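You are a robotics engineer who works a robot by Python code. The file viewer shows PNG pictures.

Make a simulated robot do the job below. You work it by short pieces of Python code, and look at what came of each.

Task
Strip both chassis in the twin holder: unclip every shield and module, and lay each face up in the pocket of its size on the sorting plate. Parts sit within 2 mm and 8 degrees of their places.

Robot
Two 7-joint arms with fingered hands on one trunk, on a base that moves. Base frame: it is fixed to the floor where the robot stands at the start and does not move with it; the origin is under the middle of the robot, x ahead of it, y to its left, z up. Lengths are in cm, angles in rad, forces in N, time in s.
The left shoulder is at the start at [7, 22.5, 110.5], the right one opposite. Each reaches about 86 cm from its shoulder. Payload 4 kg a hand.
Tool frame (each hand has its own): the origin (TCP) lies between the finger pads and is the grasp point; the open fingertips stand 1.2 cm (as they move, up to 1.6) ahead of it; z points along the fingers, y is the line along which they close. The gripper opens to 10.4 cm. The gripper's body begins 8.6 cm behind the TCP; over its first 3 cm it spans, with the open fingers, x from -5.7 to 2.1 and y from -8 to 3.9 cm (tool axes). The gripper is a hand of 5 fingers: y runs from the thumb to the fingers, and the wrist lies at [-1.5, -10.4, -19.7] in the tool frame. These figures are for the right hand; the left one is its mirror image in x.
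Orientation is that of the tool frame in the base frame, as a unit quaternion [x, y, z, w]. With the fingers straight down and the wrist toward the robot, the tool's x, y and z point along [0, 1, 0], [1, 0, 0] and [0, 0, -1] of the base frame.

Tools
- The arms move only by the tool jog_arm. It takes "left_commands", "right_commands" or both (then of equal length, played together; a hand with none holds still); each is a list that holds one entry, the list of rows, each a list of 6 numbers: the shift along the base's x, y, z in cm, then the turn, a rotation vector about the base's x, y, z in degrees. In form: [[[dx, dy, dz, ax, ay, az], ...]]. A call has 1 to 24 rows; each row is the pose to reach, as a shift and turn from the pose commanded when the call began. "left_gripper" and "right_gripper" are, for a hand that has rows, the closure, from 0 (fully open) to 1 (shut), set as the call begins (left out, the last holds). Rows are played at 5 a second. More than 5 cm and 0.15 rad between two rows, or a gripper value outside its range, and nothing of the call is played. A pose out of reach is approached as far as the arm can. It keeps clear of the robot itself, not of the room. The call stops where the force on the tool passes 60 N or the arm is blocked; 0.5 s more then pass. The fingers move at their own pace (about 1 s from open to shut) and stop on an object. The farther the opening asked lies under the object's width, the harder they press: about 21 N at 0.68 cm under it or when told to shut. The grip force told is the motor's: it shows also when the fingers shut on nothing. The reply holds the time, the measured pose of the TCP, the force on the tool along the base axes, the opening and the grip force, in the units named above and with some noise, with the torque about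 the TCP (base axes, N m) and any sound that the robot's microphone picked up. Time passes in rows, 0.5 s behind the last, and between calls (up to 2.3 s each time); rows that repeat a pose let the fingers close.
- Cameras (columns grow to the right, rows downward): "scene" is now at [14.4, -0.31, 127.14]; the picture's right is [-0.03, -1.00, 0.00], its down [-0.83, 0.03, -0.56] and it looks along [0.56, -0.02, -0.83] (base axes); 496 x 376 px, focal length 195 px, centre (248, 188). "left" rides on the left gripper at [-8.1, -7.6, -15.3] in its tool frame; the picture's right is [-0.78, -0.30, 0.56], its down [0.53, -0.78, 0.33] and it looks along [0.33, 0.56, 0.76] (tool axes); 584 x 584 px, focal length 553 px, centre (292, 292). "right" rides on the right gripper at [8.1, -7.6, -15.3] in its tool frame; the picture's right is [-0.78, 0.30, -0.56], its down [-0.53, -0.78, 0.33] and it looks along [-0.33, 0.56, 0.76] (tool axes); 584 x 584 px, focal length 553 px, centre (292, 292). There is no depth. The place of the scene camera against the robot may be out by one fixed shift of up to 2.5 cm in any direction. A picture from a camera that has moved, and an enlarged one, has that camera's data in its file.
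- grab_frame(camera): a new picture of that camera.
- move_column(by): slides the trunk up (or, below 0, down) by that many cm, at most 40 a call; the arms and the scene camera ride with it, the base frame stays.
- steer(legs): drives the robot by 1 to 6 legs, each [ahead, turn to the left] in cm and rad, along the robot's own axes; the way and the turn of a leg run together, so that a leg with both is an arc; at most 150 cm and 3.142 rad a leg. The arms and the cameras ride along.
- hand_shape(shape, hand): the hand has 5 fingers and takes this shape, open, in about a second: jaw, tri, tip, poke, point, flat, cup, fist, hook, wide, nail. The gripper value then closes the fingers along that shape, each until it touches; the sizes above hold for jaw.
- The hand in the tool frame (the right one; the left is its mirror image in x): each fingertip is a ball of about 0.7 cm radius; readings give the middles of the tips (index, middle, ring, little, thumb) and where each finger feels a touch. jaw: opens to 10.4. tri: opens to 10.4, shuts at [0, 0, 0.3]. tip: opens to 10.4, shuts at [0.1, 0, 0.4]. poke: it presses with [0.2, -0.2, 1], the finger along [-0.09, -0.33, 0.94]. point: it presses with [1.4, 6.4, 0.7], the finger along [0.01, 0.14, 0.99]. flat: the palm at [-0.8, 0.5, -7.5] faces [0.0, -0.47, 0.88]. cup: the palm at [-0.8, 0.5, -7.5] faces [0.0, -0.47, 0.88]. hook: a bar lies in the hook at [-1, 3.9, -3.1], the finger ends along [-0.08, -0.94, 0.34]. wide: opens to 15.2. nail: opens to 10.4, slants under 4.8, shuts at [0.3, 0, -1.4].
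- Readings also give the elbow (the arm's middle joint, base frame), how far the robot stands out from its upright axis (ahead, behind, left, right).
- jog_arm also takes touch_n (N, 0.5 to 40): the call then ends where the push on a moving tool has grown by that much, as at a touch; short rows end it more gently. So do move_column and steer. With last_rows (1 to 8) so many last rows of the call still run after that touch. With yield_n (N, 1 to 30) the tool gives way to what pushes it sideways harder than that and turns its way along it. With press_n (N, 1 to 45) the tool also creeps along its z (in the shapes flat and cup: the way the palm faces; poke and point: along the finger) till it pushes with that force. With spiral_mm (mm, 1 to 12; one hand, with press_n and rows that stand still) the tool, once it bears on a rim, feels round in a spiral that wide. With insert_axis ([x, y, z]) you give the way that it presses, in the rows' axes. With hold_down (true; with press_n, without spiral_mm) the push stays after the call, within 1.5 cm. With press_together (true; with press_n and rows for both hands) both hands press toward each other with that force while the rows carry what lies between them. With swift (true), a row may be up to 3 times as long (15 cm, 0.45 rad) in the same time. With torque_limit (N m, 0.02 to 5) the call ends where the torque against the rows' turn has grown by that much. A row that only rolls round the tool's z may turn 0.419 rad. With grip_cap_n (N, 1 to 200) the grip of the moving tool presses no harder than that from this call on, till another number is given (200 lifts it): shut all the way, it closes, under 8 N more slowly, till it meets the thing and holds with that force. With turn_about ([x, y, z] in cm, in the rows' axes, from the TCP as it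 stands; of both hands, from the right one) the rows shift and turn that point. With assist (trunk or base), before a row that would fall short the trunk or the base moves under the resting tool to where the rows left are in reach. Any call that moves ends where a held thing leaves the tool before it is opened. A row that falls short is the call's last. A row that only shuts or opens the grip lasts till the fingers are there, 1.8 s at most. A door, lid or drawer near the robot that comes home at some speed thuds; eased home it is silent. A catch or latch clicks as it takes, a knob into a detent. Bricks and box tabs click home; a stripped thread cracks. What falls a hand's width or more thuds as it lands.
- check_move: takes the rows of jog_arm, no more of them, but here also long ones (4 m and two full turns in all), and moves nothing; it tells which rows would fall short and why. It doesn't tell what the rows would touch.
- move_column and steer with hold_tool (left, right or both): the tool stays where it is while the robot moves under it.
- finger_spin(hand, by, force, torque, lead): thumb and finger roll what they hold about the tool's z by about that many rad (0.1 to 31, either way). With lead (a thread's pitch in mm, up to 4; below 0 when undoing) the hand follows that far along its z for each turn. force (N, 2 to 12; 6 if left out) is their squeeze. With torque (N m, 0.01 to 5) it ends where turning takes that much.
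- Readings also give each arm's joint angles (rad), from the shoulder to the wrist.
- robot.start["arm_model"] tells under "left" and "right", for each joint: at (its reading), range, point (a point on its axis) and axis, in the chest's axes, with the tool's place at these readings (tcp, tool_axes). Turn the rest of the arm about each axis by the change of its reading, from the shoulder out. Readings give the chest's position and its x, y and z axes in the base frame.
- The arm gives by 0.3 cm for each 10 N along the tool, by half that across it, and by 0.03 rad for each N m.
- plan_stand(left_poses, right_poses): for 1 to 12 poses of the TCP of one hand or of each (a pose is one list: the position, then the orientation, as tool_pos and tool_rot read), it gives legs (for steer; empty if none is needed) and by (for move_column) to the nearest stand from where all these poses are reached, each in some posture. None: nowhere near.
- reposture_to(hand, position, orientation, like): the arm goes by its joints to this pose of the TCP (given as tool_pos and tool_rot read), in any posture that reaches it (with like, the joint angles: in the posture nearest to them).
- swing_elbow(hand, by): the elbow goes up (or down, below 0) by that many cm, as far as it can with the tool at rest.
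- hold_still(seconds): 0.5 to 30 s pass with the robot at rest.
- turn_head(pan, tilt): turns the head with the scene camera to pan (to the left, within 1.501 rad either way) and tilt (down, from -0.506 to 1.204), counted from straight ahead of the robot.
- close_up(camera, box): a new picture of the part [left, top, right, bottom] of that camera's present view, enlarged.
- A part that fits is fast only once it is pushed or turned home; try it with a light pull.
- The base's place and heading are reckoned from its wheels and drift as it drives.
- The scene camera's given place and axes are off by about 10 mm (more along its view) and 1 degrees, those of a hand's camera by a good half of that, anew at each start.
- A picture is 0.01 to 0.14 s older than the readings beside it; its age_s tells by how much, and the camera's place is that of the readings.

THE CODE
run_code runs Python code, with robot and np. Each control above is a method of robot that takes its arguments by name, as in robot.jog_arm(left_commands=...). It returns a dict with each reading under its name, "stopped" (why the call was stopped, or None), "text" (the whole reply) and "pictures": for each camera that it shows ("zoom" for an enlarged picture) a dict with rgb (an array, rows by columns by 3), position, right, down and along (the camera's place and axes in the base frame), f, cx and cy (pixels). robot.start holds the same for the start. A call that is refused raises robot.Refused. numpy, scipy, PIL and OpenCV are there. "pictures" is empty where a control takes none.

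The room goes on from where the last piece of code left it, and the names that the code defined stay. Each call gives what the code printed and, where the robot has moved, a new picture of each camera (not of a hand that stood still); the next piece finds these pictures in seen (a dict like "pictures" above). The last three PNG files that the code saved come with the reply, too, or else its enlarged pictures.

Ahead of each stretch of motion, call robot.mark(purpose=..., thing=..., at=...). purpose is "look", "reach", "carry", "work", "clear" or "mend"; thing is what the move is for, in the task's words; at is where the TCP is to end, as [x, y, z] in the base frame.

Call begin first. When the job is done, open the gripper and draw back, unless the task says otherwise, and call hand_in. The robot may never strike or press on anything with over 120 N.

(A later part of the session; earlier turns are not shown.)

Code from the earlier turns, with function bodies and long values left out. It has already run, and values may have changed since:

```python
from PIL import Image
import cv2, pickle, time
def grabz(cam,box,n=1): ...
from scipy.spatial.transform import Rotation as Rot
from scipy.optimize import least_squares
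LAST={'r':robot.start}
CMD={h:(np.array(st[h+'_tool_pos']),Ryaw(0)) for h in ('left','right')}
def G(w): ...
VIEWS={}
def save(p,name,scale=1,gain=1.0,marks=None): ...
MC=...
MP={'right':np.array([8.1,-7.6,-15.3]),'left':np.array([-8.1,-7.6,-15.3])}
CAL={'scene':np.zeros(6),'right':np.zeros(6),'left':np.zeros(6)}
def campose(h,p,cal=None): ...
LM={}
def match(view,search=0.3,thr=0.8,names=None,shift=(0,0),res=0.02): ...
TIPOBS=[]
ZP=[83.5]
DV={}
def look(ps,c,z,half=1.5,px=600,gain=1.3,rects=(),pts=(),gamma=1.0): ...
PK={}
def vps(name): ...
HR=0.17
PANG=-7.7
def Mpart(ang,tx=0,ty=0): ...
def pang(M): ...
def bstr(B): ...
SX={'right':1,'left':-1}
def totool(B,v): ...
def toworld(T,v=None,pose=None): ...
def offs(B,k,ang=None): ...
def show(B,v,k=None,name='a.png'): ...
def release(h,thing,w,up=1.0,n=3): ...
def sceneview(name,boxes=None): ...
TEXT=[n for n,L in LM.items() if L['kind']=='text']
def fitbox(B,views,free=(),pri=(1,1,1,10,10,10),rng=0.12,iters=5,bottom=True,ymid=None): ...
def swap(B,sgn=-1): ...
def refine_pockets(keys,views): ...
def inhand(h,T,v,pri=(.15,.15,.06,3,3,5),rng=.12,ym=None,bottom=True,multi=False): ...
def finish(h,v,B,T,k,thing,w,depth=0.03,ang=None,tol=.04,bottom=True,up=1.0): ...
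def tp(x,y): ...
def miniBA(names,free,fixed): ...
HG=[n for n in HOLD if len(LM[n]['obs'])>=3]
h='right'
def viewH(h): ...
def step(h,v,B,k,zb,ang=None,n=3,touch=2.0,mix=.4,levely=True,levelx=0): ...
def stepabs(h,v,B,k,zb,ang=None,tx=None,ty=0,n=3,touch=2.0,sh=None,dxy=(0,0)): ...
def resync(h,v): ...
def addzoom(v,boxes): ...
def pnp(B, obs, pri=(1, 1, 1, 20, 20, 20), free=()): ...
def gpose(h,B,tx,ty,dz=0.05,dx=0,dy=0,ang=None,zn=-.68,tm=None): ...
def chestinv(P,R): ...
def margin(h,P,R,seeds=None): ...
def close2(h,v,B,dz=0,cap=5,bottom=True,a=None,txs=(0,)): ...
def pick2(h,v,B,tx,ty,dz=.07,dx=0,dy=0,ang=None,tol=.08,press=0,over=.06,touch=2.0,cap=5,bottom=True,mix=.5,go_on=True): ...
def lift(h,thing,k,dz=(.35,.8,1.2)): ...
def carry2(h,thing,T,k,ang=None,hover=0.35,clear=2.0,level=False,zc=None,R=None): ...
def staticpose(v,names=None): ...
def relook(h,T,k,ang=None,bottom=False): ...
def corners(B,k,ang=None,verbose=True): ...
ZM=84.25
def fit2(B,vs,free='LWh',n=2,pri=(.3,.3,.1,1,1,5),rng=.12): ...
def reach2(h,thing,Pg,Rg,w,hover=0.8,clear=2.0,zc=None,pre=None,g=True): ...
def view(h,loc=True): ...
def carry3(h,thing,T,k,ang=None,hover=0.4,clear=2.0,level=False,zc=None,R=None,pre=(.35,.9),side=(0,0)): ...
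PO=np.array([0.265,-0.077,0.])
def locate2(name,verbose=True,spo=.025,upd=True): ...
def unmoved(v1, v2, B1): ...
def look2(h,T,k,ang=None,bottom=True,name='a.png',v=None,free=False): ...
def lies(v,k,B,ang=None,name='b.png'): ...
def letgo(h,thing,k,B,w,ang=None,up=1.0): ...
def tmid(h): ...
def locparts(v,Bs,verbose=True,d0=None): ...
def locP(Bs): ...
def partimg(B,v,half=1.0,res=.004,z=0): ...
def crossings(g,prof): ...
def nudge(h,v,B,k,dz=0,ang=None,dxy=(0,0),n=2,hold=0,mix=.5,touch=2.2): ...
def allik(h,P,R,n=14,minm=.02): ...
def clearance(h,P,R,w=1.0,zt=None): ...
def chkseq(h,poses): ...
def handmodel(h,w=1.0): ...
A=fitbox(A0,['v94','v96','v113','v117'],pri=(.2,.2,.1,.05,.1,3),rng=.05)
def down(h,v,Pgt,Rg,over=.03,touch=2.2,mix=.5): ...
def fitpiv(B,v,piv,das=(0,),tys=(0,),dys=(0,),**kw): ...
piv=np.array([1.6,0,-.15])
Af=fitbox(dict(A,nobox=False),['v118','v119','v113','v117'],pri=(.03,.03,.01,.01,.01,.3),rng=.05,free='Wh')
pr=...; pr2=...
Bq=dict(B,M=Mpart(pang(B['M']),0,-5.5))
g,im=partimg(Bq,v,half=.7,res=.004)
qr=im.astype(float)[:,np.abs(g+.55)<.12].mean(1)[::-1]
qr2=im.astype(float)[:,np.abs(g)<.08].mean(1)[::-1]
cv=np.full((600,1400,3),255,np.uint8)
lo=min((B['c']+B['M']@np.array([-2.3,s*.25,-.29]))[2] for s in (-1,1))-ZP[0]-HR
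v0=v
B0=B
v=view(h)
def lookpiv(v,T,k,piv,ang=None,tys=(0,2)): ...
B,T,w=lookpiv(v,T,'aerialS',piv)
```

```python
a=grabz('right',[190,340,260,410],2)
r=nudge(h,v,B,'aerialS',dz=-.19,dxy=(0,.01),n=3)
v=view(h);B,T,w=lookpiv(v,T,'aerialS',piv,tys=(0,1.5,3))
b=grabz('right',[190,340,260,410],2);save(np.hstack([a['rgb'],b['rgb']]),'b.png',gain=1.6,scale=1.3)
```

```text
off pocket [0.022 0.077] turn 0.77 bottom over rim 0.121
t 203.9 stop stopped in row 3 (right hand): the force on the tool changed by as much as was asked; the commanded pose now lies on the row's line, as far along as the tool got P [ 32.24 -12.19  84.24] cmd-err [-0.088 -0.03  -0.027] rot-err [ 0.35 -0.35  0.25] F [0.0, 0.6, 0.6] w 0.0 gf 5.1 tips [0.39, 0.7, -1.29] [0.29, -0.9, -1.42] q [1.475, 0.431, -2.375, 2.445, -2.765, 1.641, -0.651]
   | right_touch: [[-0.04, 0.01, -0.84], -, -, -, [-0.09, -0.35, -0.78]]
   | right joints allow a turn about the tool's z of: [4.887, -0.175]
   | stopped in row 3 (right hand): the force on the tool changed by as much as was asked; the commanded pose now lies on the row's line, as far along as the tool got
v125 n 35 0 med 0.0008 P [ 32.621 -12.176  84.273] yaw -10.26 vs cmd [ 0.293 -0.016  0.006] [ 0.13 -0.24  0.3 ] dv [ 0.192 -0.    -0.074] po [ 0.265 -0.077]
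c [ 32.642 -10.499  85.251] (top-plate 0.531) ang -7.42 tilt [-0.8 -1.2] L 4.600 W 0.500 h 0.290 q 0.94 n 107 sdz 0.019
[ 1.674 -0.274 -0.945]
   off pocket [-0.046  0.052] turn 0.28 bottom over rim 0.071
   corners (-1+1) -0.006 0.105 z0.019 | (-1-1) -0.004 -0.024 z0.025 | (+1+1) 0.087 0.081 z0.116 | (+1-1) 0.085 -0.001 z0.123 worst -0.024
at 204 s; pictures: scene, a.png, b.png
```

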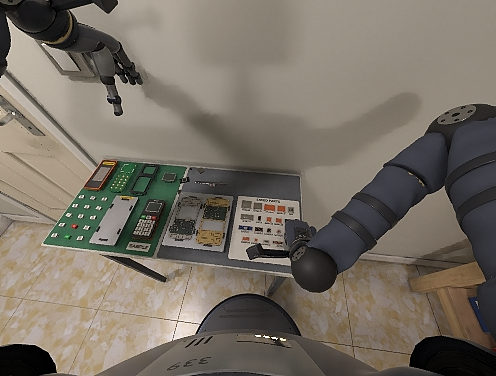

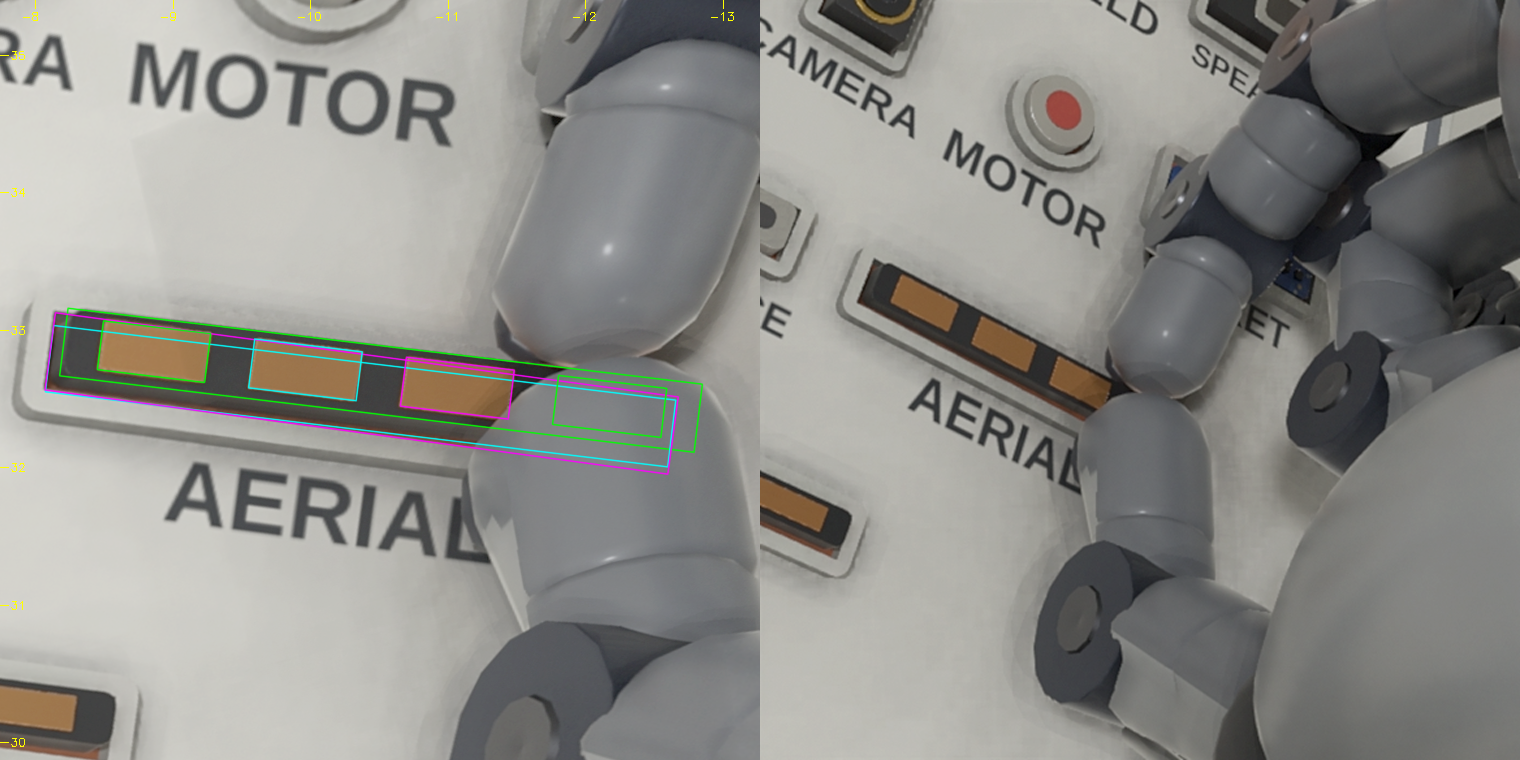

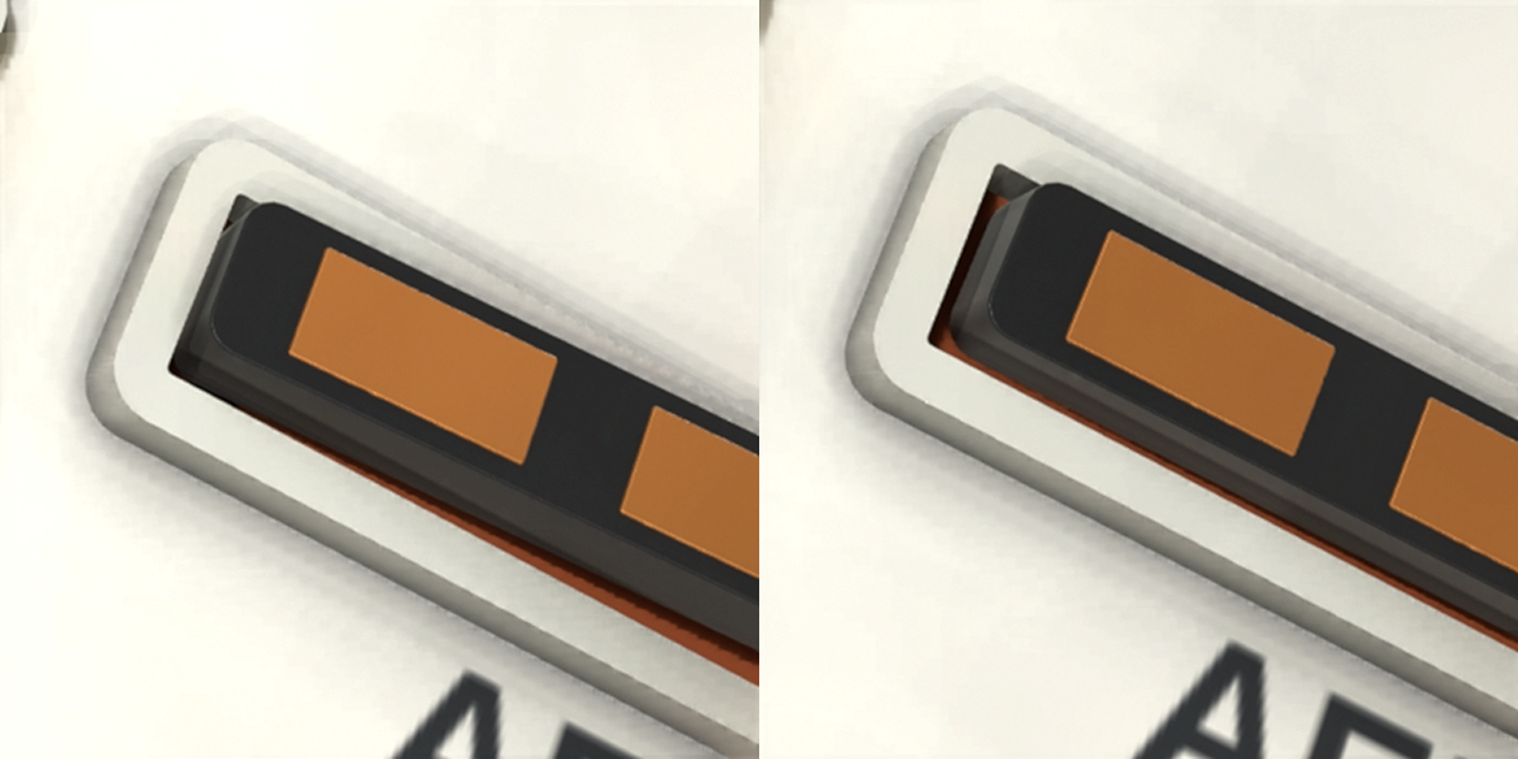

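```python
addzoom(v,[[190,340,260,410],[240,365,310,435]])
Pk={'c':np.r_[PK['aerialS'][0],ZP[0]+HR],'M':Mpart(PANG)}
g,im=partimg(Pk,v,half=2.6,res=.004)
crop=im[np.abs(g)<.75][:,:1050];crop=(255*np.clip((crop/255.)**.6*1.1,0,1)).astype(np.uint8);crop=cv2.resize(crop,None,fx=1.7,fy=1.7,interpolation=cv2.INTER_CUBIC)
for y in np.arange(-.7,.71,.1):
    r_=int((.748-y)/.004*1.7);cv2.line(crop,(0,r_),(12,r_),(255,0,0),1);cv2.putText(crop,'%.1f'%y,(14,r_+4),0,.4,(255,0,0),1)
Image.fromarray(crop).save('a.png')
o=Pk['M'].T@(vps(v)[0]['position']-Pk['c']);print(o,o[1]/o[2])
for x0 in (-2.1,-1.1,0,.6):
    pr=im.astype(float)[:,np.abs(g-x0)<.06].mean(1)[::-1];lum=pr.mean(1);d=np.gradient(cv2.GaussianBlur(np.log(lum[:,None]+10),(0,0),1)[:,0]);dr=np.gradient(cv2.GaussianBlur((pr[:,0]-pr[:,2])[:,None],(0,0),1)[:,0])
    idx=[i for i in range(1,len(g)-1) if abs(g[i])<.65 and abs(d[i])>.025 and abs(d[i])>=abs(d[i-1]) and abs(d[i])>abs(d[i+1])]
    print(x0,[(round(g[i],3),round(d[i],2)) for i in idx])
```

```text
[-7.292 -6.967 15.381] -0.4529733004453301
-2.1 [(np.float64(-0.536), np.float64(-0.14)), (np.float64(-0.52), np.float64(0.04)), (np.float64(-0.452), np.float64(0.12)), (np.float64(-0.292), np.float64(-0.3)), (np.float64(-0.204), np.float64(0.07)), (np.float64(-0.164), np.float64(-0.09)), (np.float64(0.348), np.float64(0.33)), (np.float64(0.468), np.float64(-0.03))]
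-1.1 [(np.float64(-0.536), np.float64(-0.14)), (np.float64(-0.52), np.float64(0.03)), (np.float64(-0.452), np.float64(0.13)), (np.float64(-0.292), np.float64(-0.27)), (np.float64(-0.272), np.float64(-0.21)), (np.float64(-0.26), np.float64(0.14)), (np.float64(-0.204), np.float64(0.06)), (np.float64(-0.156), np.float64(-0.09)), (np.float64(0.36), np.float64(0.34)), (np.float64(0.468), np.float64(-0.03))]
0 [(np.float64(-0.536), np.float64(-0.12)), (np.float64(-0.52), np.float64(0.03)), (np.float64(-0.452), np.float64(0.09)), (np.float64(-0.292), np.float64(-0.21)), (np.float64(-0.268), np.float64(-0.22)), (np.float64(-0.248), np.float64(0.17)), (np.float64(-0.2), np.float64(0.07)), (np.float64(-0.14), np.float64(-0.11)), (np.float64(-0.06), np.float64(0.04)), (np.float64(0.312), np.float64(-0.08)), (np.float64(0.376), np.float64(0.33))]
0.6 [(np.float64(-0.536), np.float64(-0.13)), (np.float64(-0.52), np.float64(0.03)), (np.float64(-0.452), np.float64(0.09)), (np.float64(-0.292), np.float64(-0.17)), (np.float64(-0.264), np.float64(-0.2)), (np.float64(-0.24), np.float64(0.18)), (np.float64(-0.2), np.float64(0.07)), (np.float64(-0.132), np.float64(-0.12)), (np.float64(-0.056), np.float64(0.26)), (np.float64(-0.04), np.float64(-0.03)), (np.float64(0.324), np.float64(-0.26)), (np.float64(0.38), np.float64(0.33))]
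at 204 s; pictures: a.png
```

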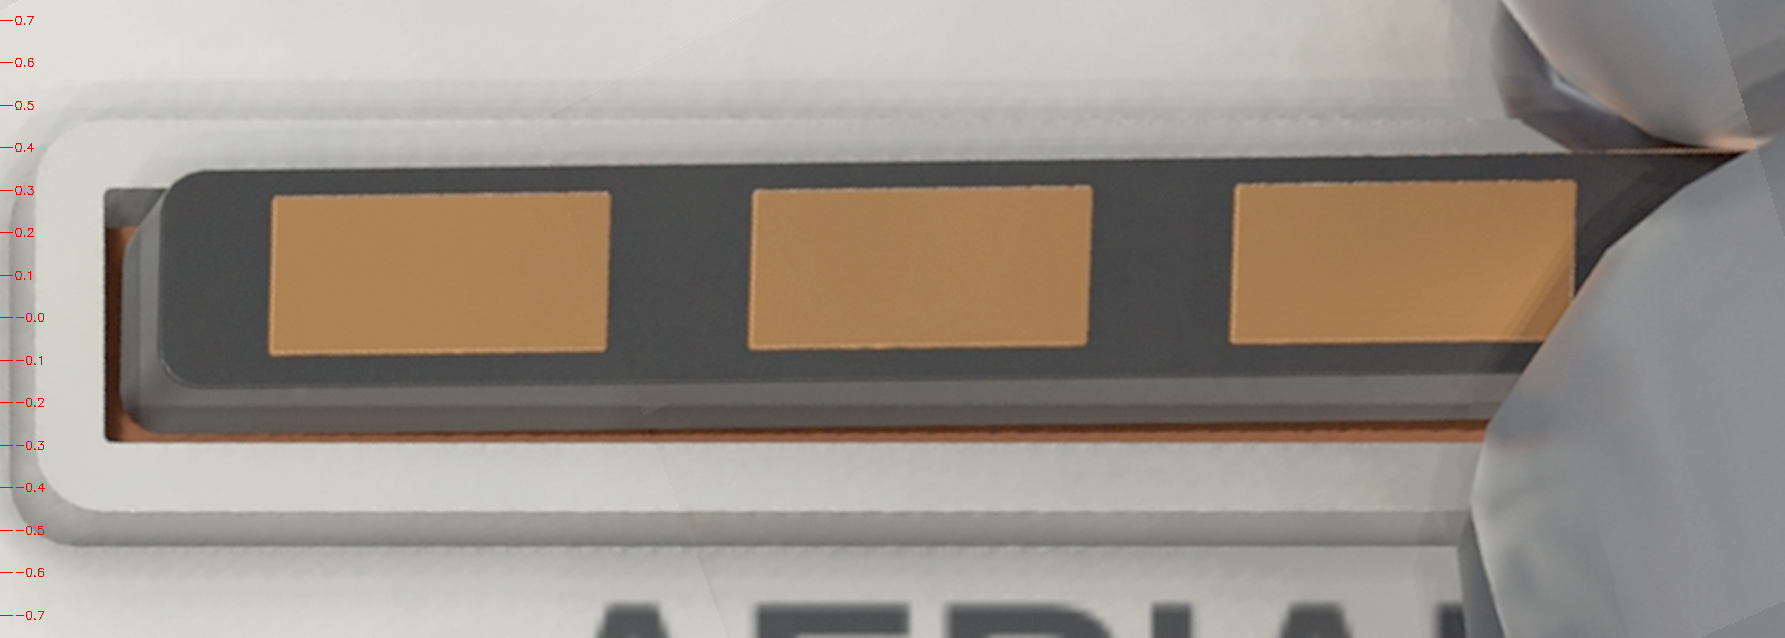

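```python
release(h,'short aerial',.6,up=1.0);v=view(h)
addzoom(v,[[190,360,330,500]])
g,im=partimg(Pk,v,half=2.6,res=.004)
crop=im[np.abs(g)<.75];crop=(255*np.clip((crop/255.)**.6*1.1,0,1)).astype(np.uint8);crop=cv2.resize(crop,None,fx=1.4,fy=1.4,interpolation=cv2.INTER_CUBIC);Image.fromarray(crop).save('a.png')
```

```text
t 205.8 stop None P [ 32.41 -12.22  85.28] cmd-err [ 0.082 -0.06   0.013] rot-err [ 0.35 -0.35  0.25] F [-0.5, 0.1, -0.7] w 0.76 gf 0.0 tips [0.36, 1.08, -1.37] [0.29, -1.03, -1.51] q [1.497, 0.438, -2.356, 2.47, -2.738, 1.649, -0.66]
   | right joints allow a turn about the tool's z of: [4.887, -0.175]
v126 n 37 0 med 0.0011 P [ 32.672 -12.152  85.333] yaw -10.25 vs cmd [0.343 0.009 0.066] [ 0.13 -0.24  0.3 ] dv [0.322 0.004 0.005] po [ 0.265 -0.077]
at 206 s; pictures: scene, right, a.png
```

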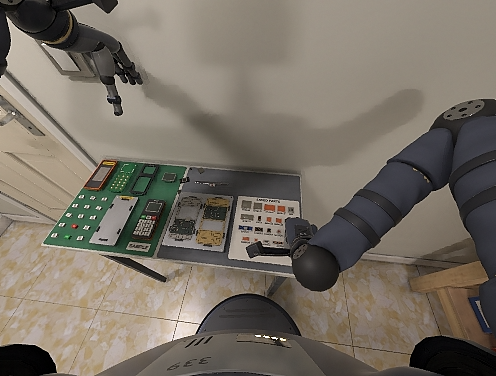

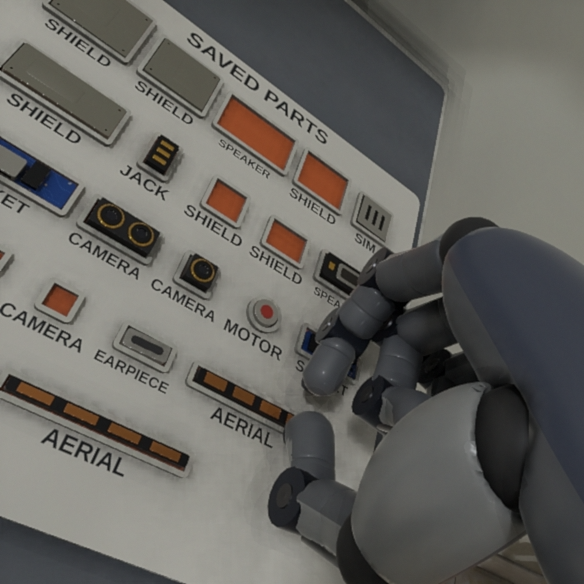

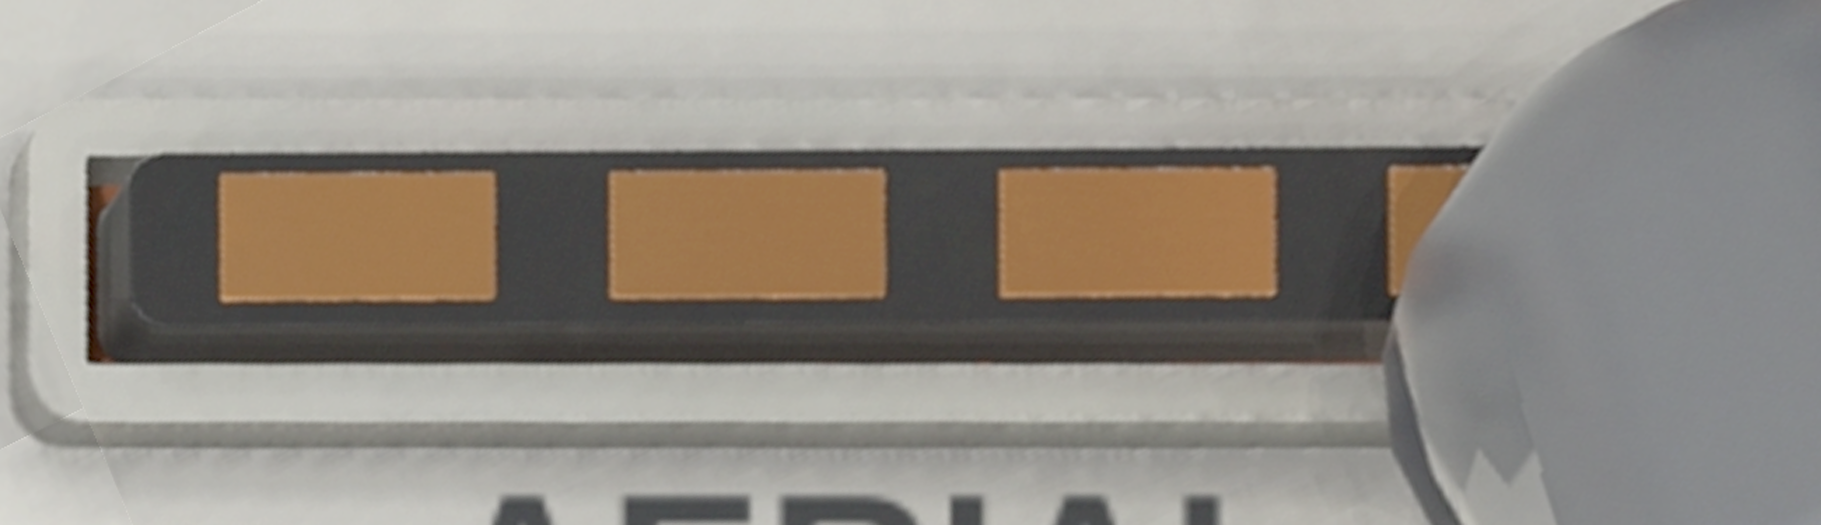

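```python
sceneview('sc3',[[170,160,232,207],[160,190,222,237],[225,205,287,252]])
save(np.hstack([p['rgb'] for p in VIEWS['sc3']['ps'][:2]]),'a.png',scale=1.8,gain=1.2)
p=robot.grab_frame(camera='left')['pictures']['left'];save(p,'b.png',scale=1.6,gain=1.2)
print(CAL,MP,SX,CMD['left'],len(TIPOBS))
```

```text
{'scene': array([ 1.157,  0.056,  0.256,  0.004, -0.018, -0.005]), 'right': array([-0.276, -0.726, -0.603,  0.002,  0.001, -0.003]), 'left': array([-0.168,  0.233, -0.371, -0.004,  0.002,  0.006])} {'right': array([  8.1,  -7.6, -15.3]), 'left': array([ -8.1,  -7.6, -15.3])} {'right': 1, 'left': -1} (array([ 55.23,  23.94, 115.71]), array([[ 0.,  1.,  0.],
       [ 1.,  0.,  0.],
       [ 0.,  0., -1.]])) 2
at 206 s; pictures: a.png, b.png
```

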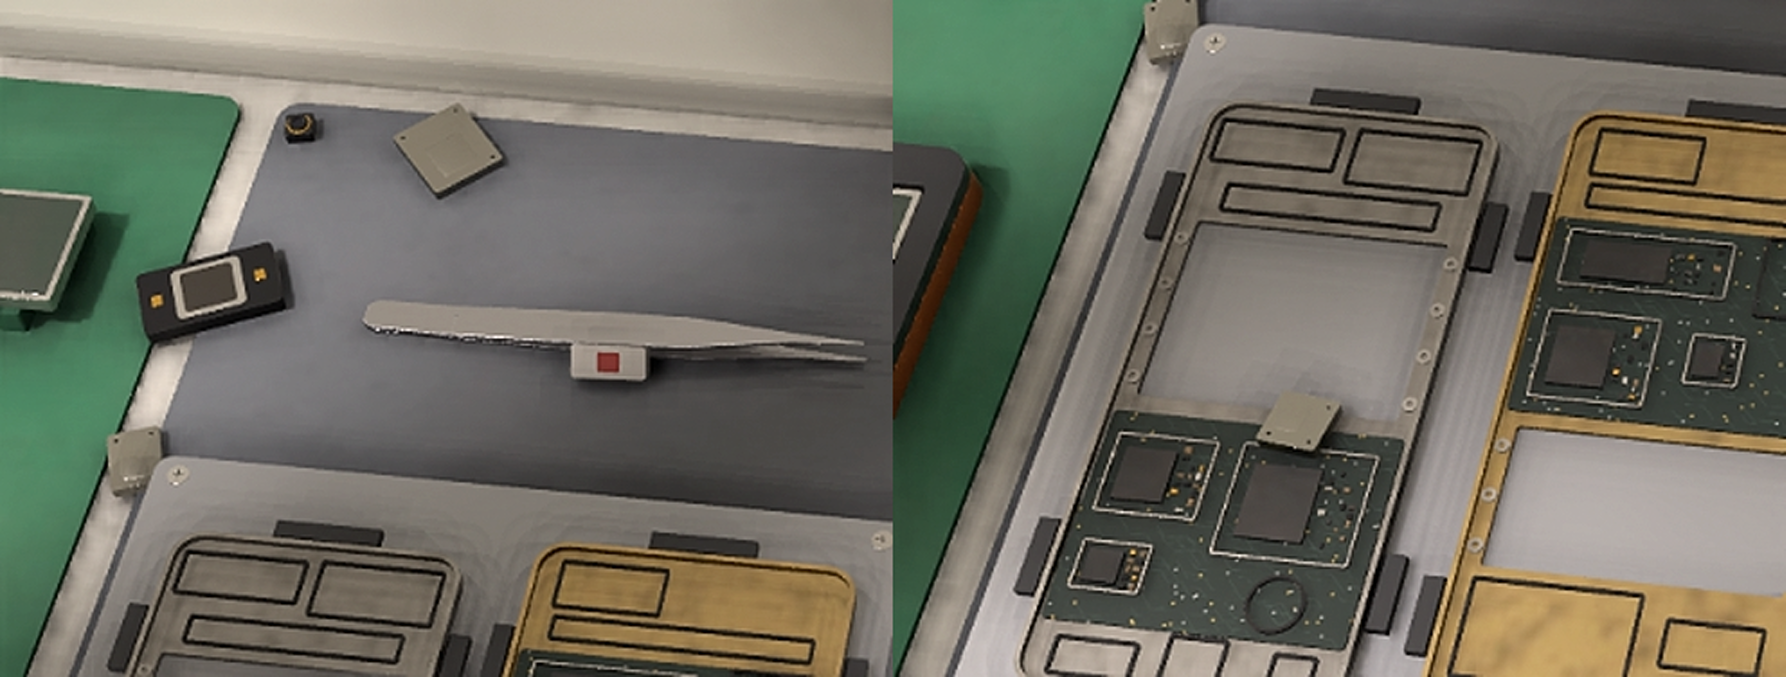

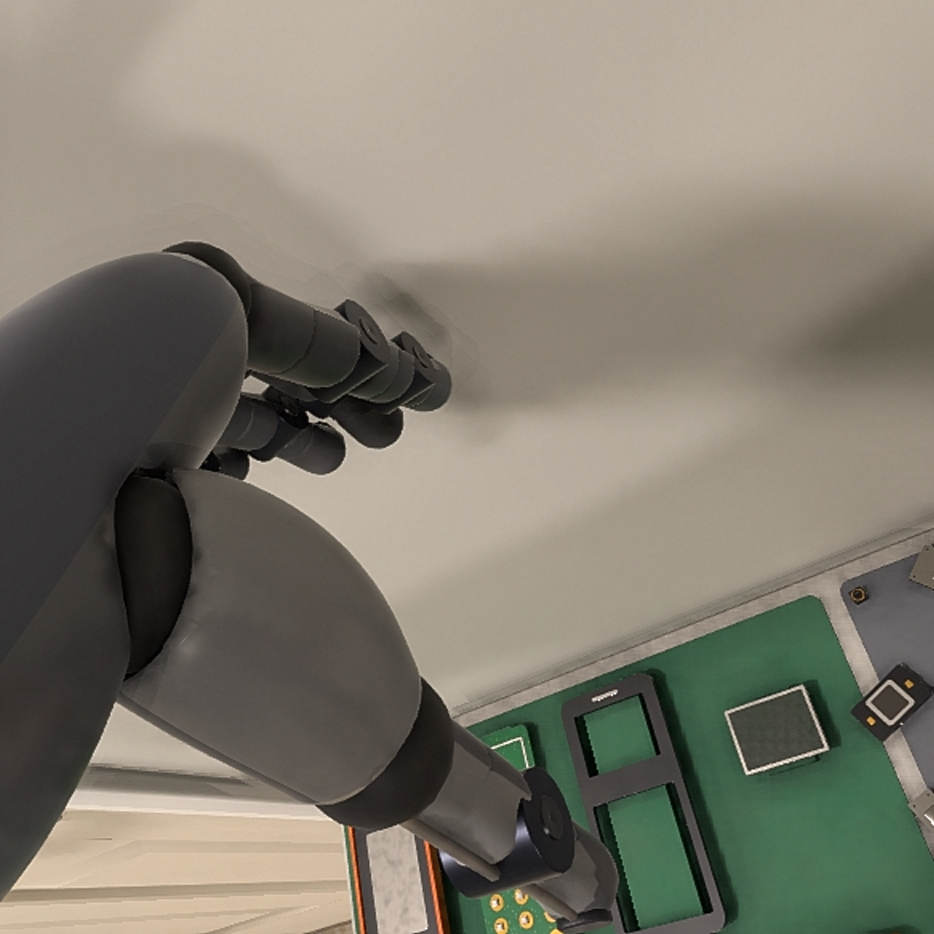

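```python
pl=[grabz('left',b,3) for b in ([180,205,290,315],[110,235,220,345],[310,490,404,584])]
tipsL=np.array(LAST['r']['left_fingertips']);print(tipsL)
def tipproj(h,p,t,c=None):
    c=CAL[h] if c is None else c
    D=(MC[h]@Rot.from_rotvec(c[3:]).as_matrix()).T@(t-MP[h]-MC[h]@c[:3]);return np.array([p['cx'],p['cy']])+p['f']*D[:2]/D[2],p['f']/np.linalg.norm(D)
ims=[]
for p in pl:
    im=(255*np.clip((p['rgb']/255.)**.55,0,1)).astype(np.uint8)
    for t in tipsL:
        u,s=tipproj('left',p,t);cv2.circle(im,(int(u[0]),int(u[1])),int(s*.7),(0,255,0),1)
    ims.append(im)
Image.fromarray(np.hstack(ims)).save('a.png')
print(MC)
```

```text
[[-0.56  5.83  0.33]
 [ 1.11  5.91  0.41]
 [ 2.78  5.99 -0.02]
 [ 4.23  5.69 -1.96]
 [ 0.06 -5.84  0.22]]
{'right': array([[-0.777, -0.534, -0.333],
       [ 0.296, -0.777,  0.556],
       [-0.556,  0.333,  0.762]]), 'left': array([[-0.776,  0.535,  0.334],
       [-0.296, -0.777,  0.556],
       [ 0.557,  0.332,  0.761]])}
at 206 s; pictures: a.png
```

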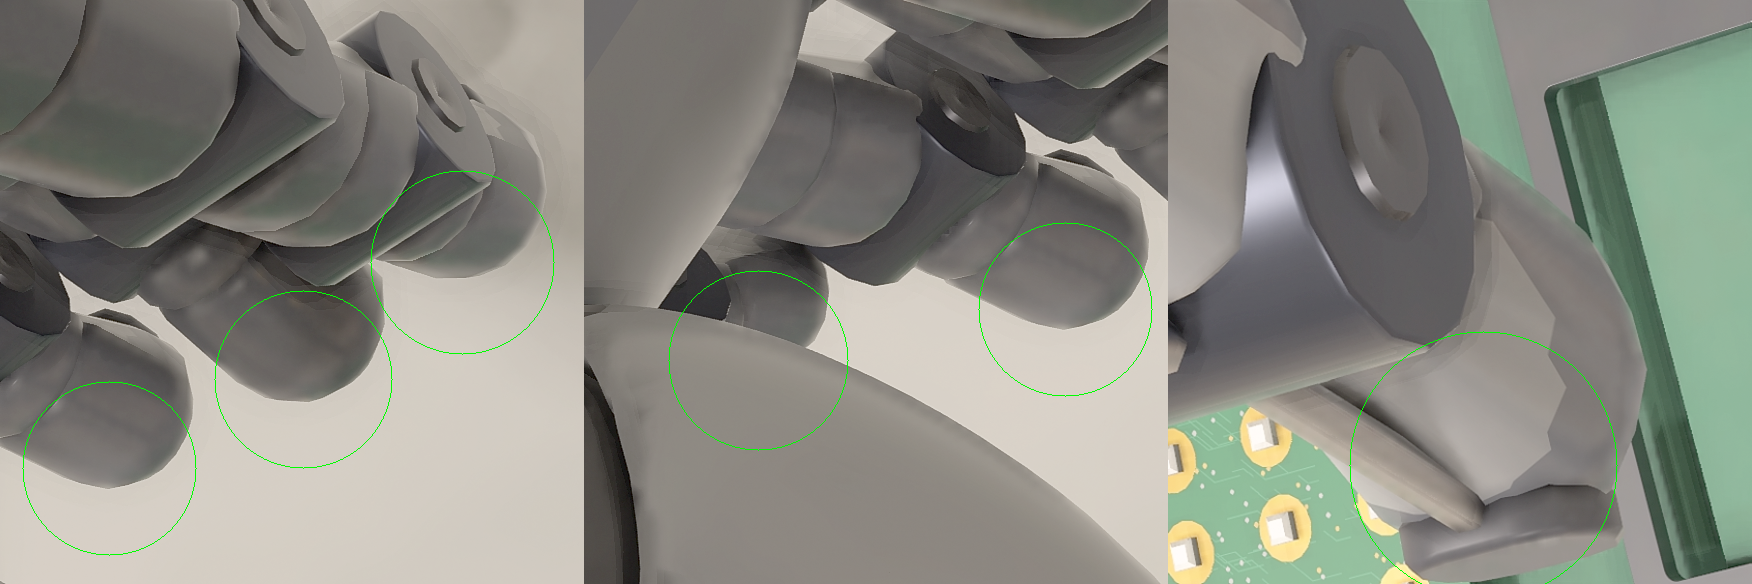

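```python
def refcircle(p,c,r,a0,a1,it=3,rng=14,fixr=None):
    g=cv2.GaussianBlur(p['rgb'].astype(np.float32),(0,0),1.2);c=np.array(c,float)
    for _ in range(it):
        an=np.radians(np.linspace(a0,a1,40));ns=np.arange(-rng,rng+.1,.5);U=c+(r+ns)[None,:,None]*np.stack([np.cos(an),np.sin(an)],1)[:,None,:]
        S=cv2.remap(g,U[...,0].astype(np.float32)-.5,U[...,1].astype(np.float32)-.5,cv2.INTER_LINEAR);D=np.linalg.norm(np.gradient(S,axis=1),axis=2)
        pts=U[np.arange(len(an)),D.argmax(1)]
        s=least_squares(lambda x:np.r_[np.linalg.norm(pts-x[:2],axis=1)-x[2],[] if fixr is None else [(x[2]-fixr)*3]],np.r_[c,r],loss='soft_l1',f_scale=1.5);c,r=s.x[:2],s.x[2];rng=8
    return c,r
def unitray(p,c): d=np.array([(c[0]-p['cx'])/p['f'],(c[1]-p['cy'])/p['f'],1]);return d/np.linalg.norm(d)
LOBS=[];ims=[(255*np.clip((p['rgb']/255.)**.55,0,1)).astype(np.uint8) for p in pl]
for i,k,c,a0,a1 in ((0,0,(457,190),-5,110),(0,1,(298,315),0,115),(0,2,(106,402),0,115),(1,3,(160,290),-20,40)):
    s=tipproj('left',pl[i],tipsL[k])[1];c,r_=refcircle(pl[i],c,s*.69,a0,a1,fixr=s*.69 if k==3 else None);print(k,c,r_/s)
    cv2.circle(ims[i],(int(c[0]),int(c[1])),int(r_),(0,255,0),1);LOBS.append((unitray(pl[i],c),tipsL[k].copy(),.04 if k<3 else .08))
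LROT=[]
def calleft(verbose=True):
    c0=np.array([-0.168,0.233,-0.371,-0.004,0.002,0.006])
    def f(c):
        e=[]
        for d,t,sg in LOBS:
            D=(MC['left']@Rot.from_rotvec(c[3:]).as_matrix()).T@(t-MP['left']-MC['left']@c[:3]);e+=list((D[:2]-d[:2]/d[2]*D[2])/sg)
        for rv,sg in LROT:e+=list((c[3:]-rv)/sg)
        for tv,sg in LPOS:e+=list((c[:3]-tv)/sg)
        return np.r_[e,(c-c0)/np.r_[.5,.5,.5,.008,.008,.008]]
    s=least_squares(f,CAL['left']);CAL['left']=s.x
    if verbose:print(s.x[:3],np.degrees(s.x[3:]),'sd',np.sqrt(np.diag(np.linalg.inv(s.jac.T@s.jac))).round(3),'res',s.fun[:2*len(LOBS)].round(1))
LPOS=[];calleft()
for t in tipsL[4:]:
    u,s=tipproj('left',pl[2],t);cv2.circle(ims[2],(int(u[0]),int(u[1])),int(s*.76),(255,0,0),1)
Image.fromarray(np.hstack(ims)).save('a.png')
print([ (vv,sum(vv in LM[n]['obs'] for n in LM)) for vv in VIEWS if VIEWS[vv]['h']=='left'])
```

```text
0 [453.73  189.811] 0.6775052587365616
1 [295.207 312.864] 0.6974304034815267
2 [107.902 402.952] 0.6788741466959632
3 [155.967 290.699] 0.6898911512310502
[-0.11   0.703 -0.279] [-0.355  0.061  0.446] sd [0.171 0.172 0.265 0.007 0.007 0.007] res [ 0.4  0.5  0.3 -0.3 -1.1 -0.2  0.9  0.1]
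[('lA', 2)]
at 206 s; pictures: a.png
```

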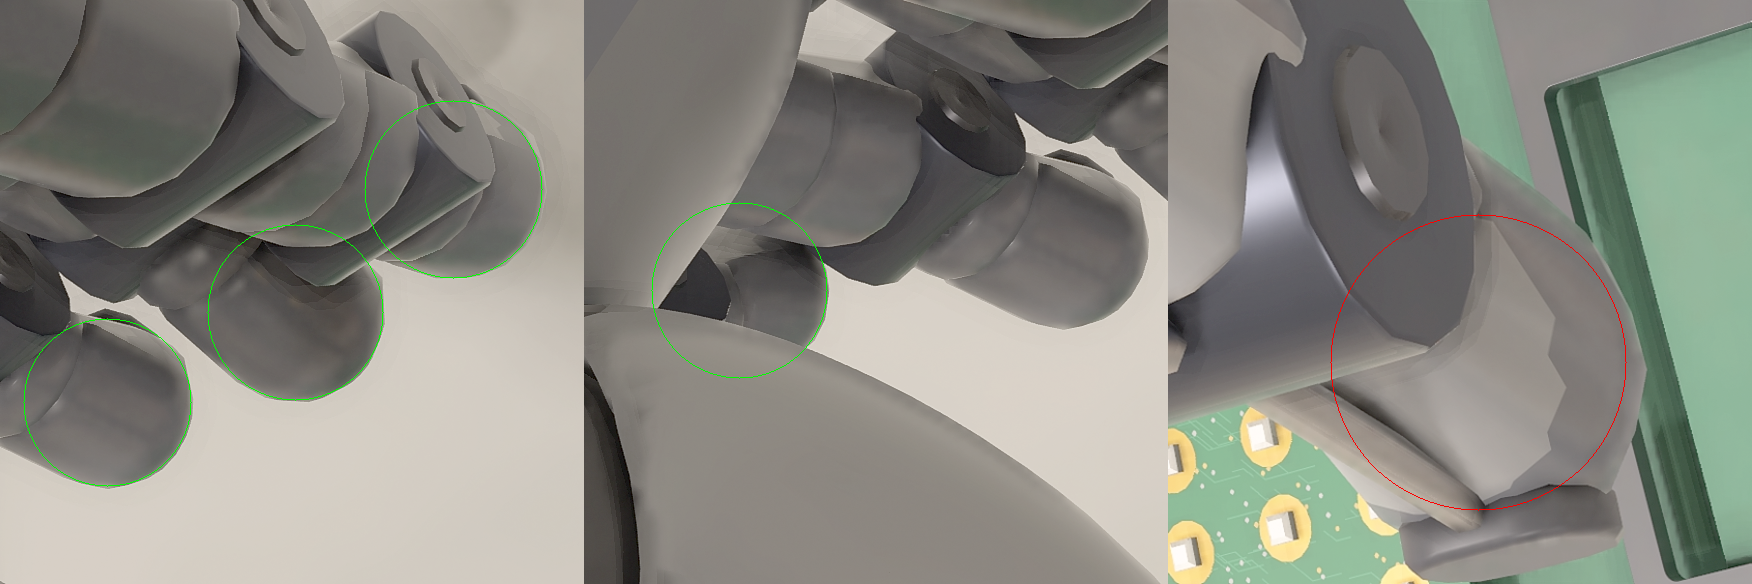

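```python
def locgen(name,d0,sp=(.15,.15,.15,.002,.002,.002),search=.5,thr=.7):
    v=VIEWS[name];h=v['h'];o0,R0_=campose(h,v['ps'][0]);DV[name]=d0.copy()
    for s_ in (search,0.15):
        ns=list(match(name,s_,thr=thr,names=TEXT));nh=list(match(name,s_,thr=thr,names=HG,shift=PO[:2]));al=ns+nh
        X=np.array([LM[n]['X']+(PO if n in nh else 0) for n in al]);od=np.array([LM[n]['obs'][name] for n in al]);sg=np.array([.02]*len(al))
        def res(x):
            D=(X-o0-x[:3])@(Rot.from_rotvec(x[3:6]).as_matrix()@R0_);return D[:,:2]-od[:,:2]/od[:,2:]*D[:,2:]
        x=DV[name].copy();w=np.ones(len(al))
        for it in range(7):
            x=least_squares(lambda x:np.r_[(res(x)/sg[:,None]*w[:,None]).ravel(),(x-d0)/np.array(sp)],x).x
            w=1/np.sqrt(1+((res(x)/sg[:,None])**2).sum(1)/6)
        DV[name]=x
    e=np.linalg.norm(res(x),axis=1);print(name,len(ns),len(nh),'med %.3f'%np.median(e),x[:3],np.degrees(x[3:]))
    for n,ee in zip(al,e):
        if ee>.06:LM[n]['obs'].pop(name,None)
locgen('sc3',DV['sB']+np.r_[PO,0,0,0])
VIEWS['l1']={'h':'left','ps':[grabz('left',b,3) for b in ([490,330,584,424],[490,390,584,484],[490,460,584,554])]};DV['l1']=np.r_[PO,0,0,0]
row1=[look(vps('sc3'),np.array(c),z,2.2,440,gamma=.8,gain=1.15) for c,z in (((60.9,18.9),ZM+.4),((59.8,15),ZM+.26),((56,20.4),ZM+.4),((50.7,21.3),ZM+.26))]
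row2=[look(vps('l1'),np.array(c),z,2.2,440,gamma=.8,gain=1.15) for c,z in (((60.9,18.9),ZM+.4),((59.8,15),ZM+.26),((56,20.4),ZM+.4),((50.7,21.3),ZM+.26))]
save(np.vstack([np.hstack(row1),np.hstack(row2)]),'a.png')
```

```text
sc3 31 50 med 0.003 [ 0.256 -0.078 -0.014] [ 0.001 -0.029  0.003]
at 206 s; pictures: a.png
```

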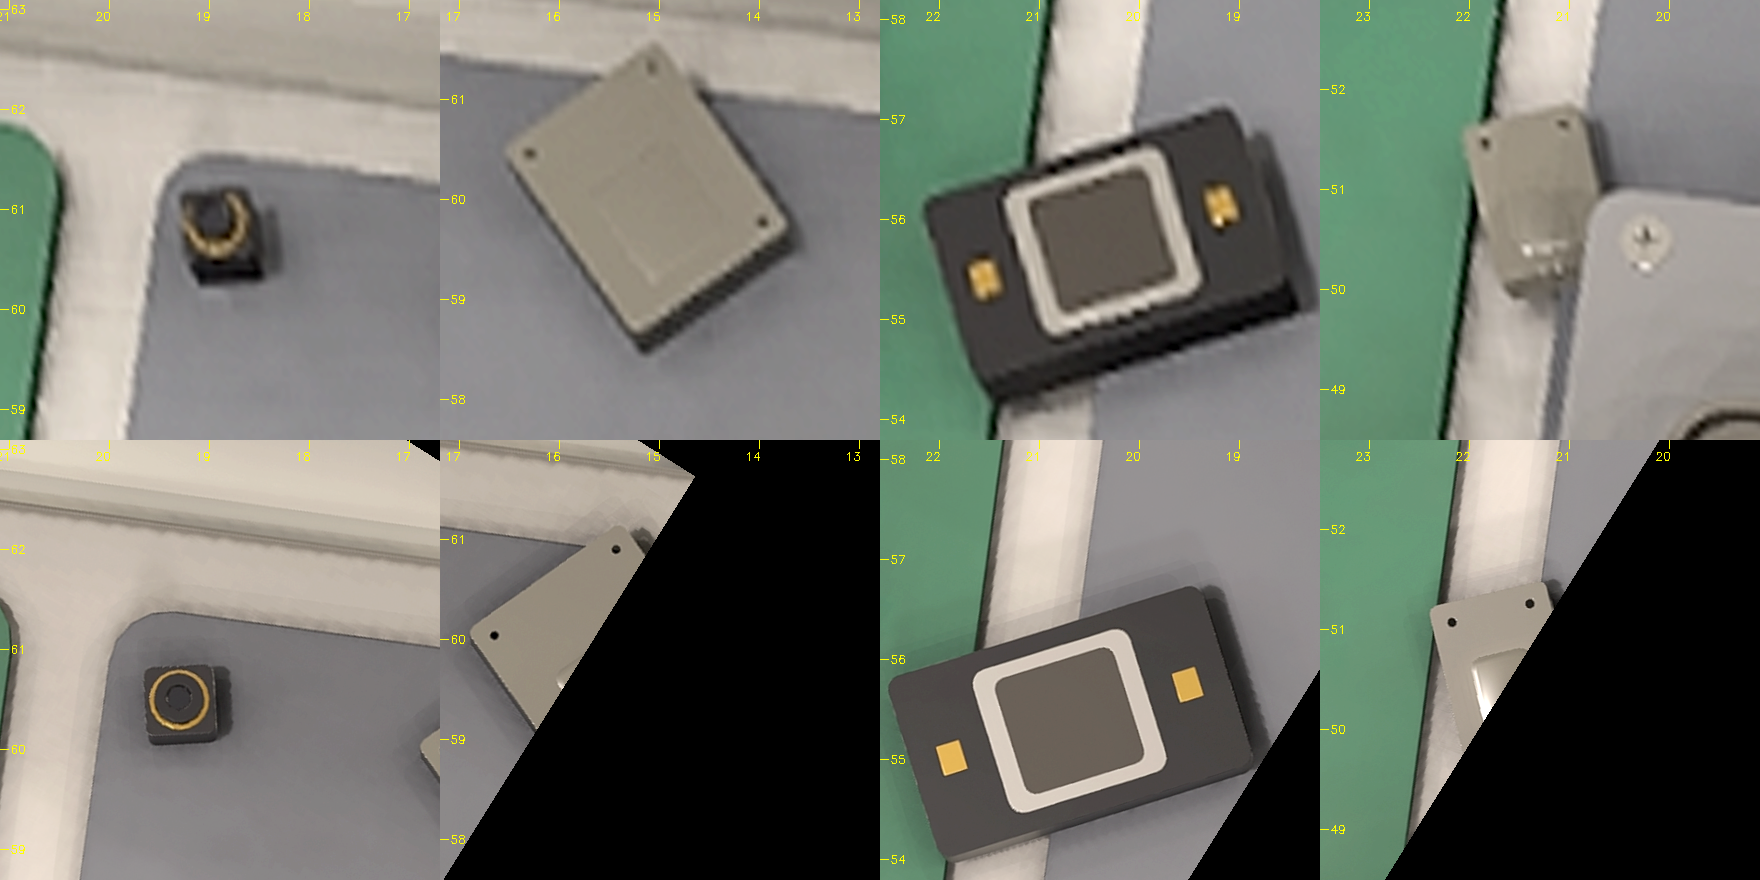

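```python
import inspect
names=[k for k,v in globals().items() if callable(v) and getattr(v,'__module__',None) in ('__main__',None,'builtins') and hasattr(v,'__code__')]
print(names)
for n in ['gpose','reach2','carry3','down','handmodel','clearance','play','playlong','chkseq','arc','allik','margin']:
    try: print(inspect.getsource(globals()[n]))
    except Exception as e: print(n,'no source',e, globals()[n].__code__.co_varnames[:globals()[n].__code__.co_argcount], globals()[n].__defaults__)
```

```text
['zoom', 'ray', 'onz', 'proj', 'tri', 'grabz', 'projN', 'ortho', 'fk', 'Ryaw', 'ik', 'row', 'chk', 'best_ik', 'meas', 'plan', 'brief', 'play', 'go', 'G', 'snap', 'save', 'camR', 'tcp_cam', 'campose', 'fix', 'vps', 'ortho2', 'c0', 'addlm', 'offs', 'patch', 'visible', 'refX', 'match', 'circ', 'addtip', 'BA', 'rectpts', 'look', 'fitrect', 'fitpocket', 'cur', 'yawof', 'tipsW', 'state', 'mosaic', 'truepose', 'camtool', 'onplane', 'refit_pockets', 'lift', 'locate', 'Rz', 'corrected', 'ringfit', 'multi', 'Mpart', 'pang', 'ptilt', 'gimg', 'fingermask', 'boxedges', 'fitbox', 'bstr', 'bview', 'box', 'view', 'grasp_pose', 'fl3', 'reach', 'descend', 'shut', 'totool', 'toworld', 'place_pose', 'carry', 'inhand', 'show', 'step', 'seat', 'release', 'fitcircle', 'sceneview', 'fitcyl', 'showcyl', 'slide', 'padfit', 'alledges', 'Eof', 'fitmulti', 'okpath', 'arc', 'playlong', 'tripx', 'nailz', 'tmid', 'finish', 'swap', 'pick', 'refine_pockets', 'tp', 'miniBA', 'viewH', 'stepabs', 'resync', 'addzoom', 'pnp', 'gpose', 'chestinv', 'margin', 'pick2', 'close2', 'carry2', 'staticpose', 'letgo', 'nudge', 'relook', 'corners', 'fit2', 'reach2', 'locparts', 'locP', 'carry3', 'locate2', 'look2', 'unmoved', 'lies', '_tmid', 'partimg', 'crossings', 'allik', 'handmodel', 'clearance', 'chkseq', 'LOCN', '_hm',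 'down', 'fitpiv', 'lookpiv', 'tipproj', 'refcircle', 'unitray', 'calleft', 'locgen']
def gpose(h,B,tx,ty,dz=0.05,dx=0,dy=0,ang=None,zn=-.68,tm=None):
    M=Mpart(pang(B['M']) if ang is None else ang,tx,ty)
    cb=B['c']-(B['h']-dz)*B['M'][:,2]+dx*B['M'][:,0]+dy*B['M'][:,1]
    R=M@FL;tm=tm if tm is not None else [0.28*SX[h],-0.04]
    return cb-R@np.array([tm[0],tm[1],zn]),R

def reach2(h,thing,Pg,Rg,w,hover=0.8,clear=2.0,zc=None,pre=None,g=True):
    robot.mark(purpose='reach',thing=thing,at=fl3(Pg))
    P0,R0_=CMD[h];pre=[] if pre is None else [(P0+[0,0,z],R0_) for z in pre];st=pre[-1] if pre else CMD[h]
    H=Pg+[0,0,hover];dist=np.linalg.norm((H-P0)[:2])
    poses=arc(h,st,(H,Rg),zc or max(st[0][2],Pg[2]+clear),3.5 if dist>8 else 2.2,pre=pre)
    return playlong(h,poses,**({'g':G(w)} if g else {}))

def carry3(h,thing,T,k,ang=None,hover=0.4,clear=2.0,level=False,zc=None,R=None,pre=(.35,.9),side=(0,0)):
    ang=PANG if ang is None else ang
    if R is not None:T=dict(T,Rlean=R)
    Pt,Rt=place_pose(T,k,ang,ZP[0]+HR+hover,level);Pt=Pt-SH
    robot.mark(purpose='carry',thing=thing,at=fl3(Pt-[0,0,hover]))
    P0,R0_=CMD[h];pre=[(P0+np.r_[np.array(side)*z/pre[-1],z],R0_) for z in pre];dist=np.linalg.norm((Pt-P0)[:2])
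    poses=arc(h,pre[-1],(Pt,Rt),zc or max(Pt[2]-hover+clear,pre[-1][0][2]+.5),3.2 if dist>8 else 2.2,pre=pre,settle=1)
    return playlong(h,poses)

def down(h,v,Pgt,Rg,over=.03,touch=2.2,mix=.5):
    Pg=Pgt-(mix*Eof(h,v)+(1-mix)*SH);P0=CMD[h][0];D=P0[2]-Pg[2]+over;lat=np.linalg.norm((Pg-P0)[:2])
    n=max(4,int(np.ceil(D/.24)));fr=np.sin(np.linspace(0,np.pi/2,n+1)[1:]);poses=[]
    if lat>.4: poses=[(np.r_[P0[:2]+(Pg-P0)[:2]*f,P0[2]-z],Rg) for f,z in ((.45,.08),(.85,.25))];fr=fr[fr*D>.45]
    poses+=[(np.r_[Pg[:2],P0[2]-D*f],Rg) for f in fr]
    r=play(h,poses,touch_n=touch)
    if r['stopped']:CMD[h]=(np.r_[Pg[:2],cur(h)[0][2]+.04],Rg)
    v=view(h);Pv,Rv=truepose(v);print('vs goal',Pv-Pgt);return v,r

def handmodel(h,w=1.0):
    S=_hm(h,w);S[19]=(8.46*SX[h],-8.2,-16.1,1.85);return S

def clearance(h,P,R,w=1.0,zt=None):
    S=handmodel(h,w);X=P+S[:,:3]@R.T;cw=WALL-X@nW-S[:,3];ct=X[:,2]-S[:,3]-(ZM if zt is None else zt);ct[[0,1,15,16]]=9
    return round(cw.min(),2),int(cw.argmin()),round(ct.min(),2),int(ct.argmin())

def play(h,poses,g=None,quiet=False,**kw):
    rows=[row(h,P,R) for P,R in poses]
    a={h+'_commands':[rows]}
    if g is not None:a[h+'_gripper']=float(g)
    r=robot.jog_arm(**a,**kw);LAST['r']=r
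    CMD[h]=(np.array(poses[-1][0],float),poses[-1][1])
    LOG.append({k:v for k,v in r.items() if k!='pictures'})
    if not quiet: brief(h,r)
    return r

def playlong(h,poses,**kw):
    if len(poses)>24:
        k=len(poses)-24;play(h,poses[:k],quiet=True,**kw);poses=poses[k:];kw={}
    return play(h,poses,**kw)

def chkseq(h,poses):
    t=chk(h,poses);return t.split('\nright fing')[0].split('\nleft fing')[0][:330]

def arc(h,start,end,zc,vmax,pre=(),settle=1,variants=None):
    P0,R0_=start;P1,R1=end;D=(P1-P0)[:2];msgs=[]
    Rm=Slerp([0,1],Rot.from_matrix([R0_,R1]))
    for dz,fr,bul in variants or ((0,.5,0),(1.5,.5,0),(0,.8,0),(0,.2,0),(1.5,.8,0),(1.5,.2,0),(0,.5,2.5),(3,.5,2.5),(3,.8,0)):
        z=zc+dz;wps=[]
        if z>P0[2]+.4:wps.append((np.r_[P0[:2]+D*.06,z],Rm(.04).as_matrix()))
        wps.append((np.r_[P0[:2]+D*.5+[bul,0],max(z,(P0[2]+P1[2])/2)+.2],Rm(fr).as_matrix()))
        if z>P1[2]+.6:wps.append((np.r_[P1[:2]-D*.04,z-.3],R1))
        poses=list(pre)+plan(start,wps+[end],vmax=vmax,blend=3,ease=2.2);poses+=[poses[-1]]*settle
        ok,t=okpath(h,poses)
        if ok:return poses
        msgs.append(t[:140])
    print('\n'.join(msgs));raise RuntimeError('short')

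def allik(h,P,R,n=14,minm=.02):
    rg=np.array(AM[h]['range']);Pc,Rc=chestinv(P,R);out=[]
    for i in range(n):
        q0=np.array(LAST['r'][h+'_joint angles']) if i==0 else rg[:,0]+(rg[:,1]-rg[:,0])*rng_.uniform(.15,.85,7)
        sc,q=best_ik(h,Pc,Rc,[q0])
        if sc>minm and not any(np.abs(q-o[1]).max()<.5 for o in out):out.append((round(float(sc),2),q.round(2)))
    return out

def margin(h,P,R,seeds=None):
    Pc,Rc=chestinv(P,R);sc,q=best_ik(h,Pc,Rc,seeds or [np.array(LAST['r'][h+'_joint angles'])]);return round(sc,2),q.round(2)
at 206 s; pictures: none, as the robot has not moved
```

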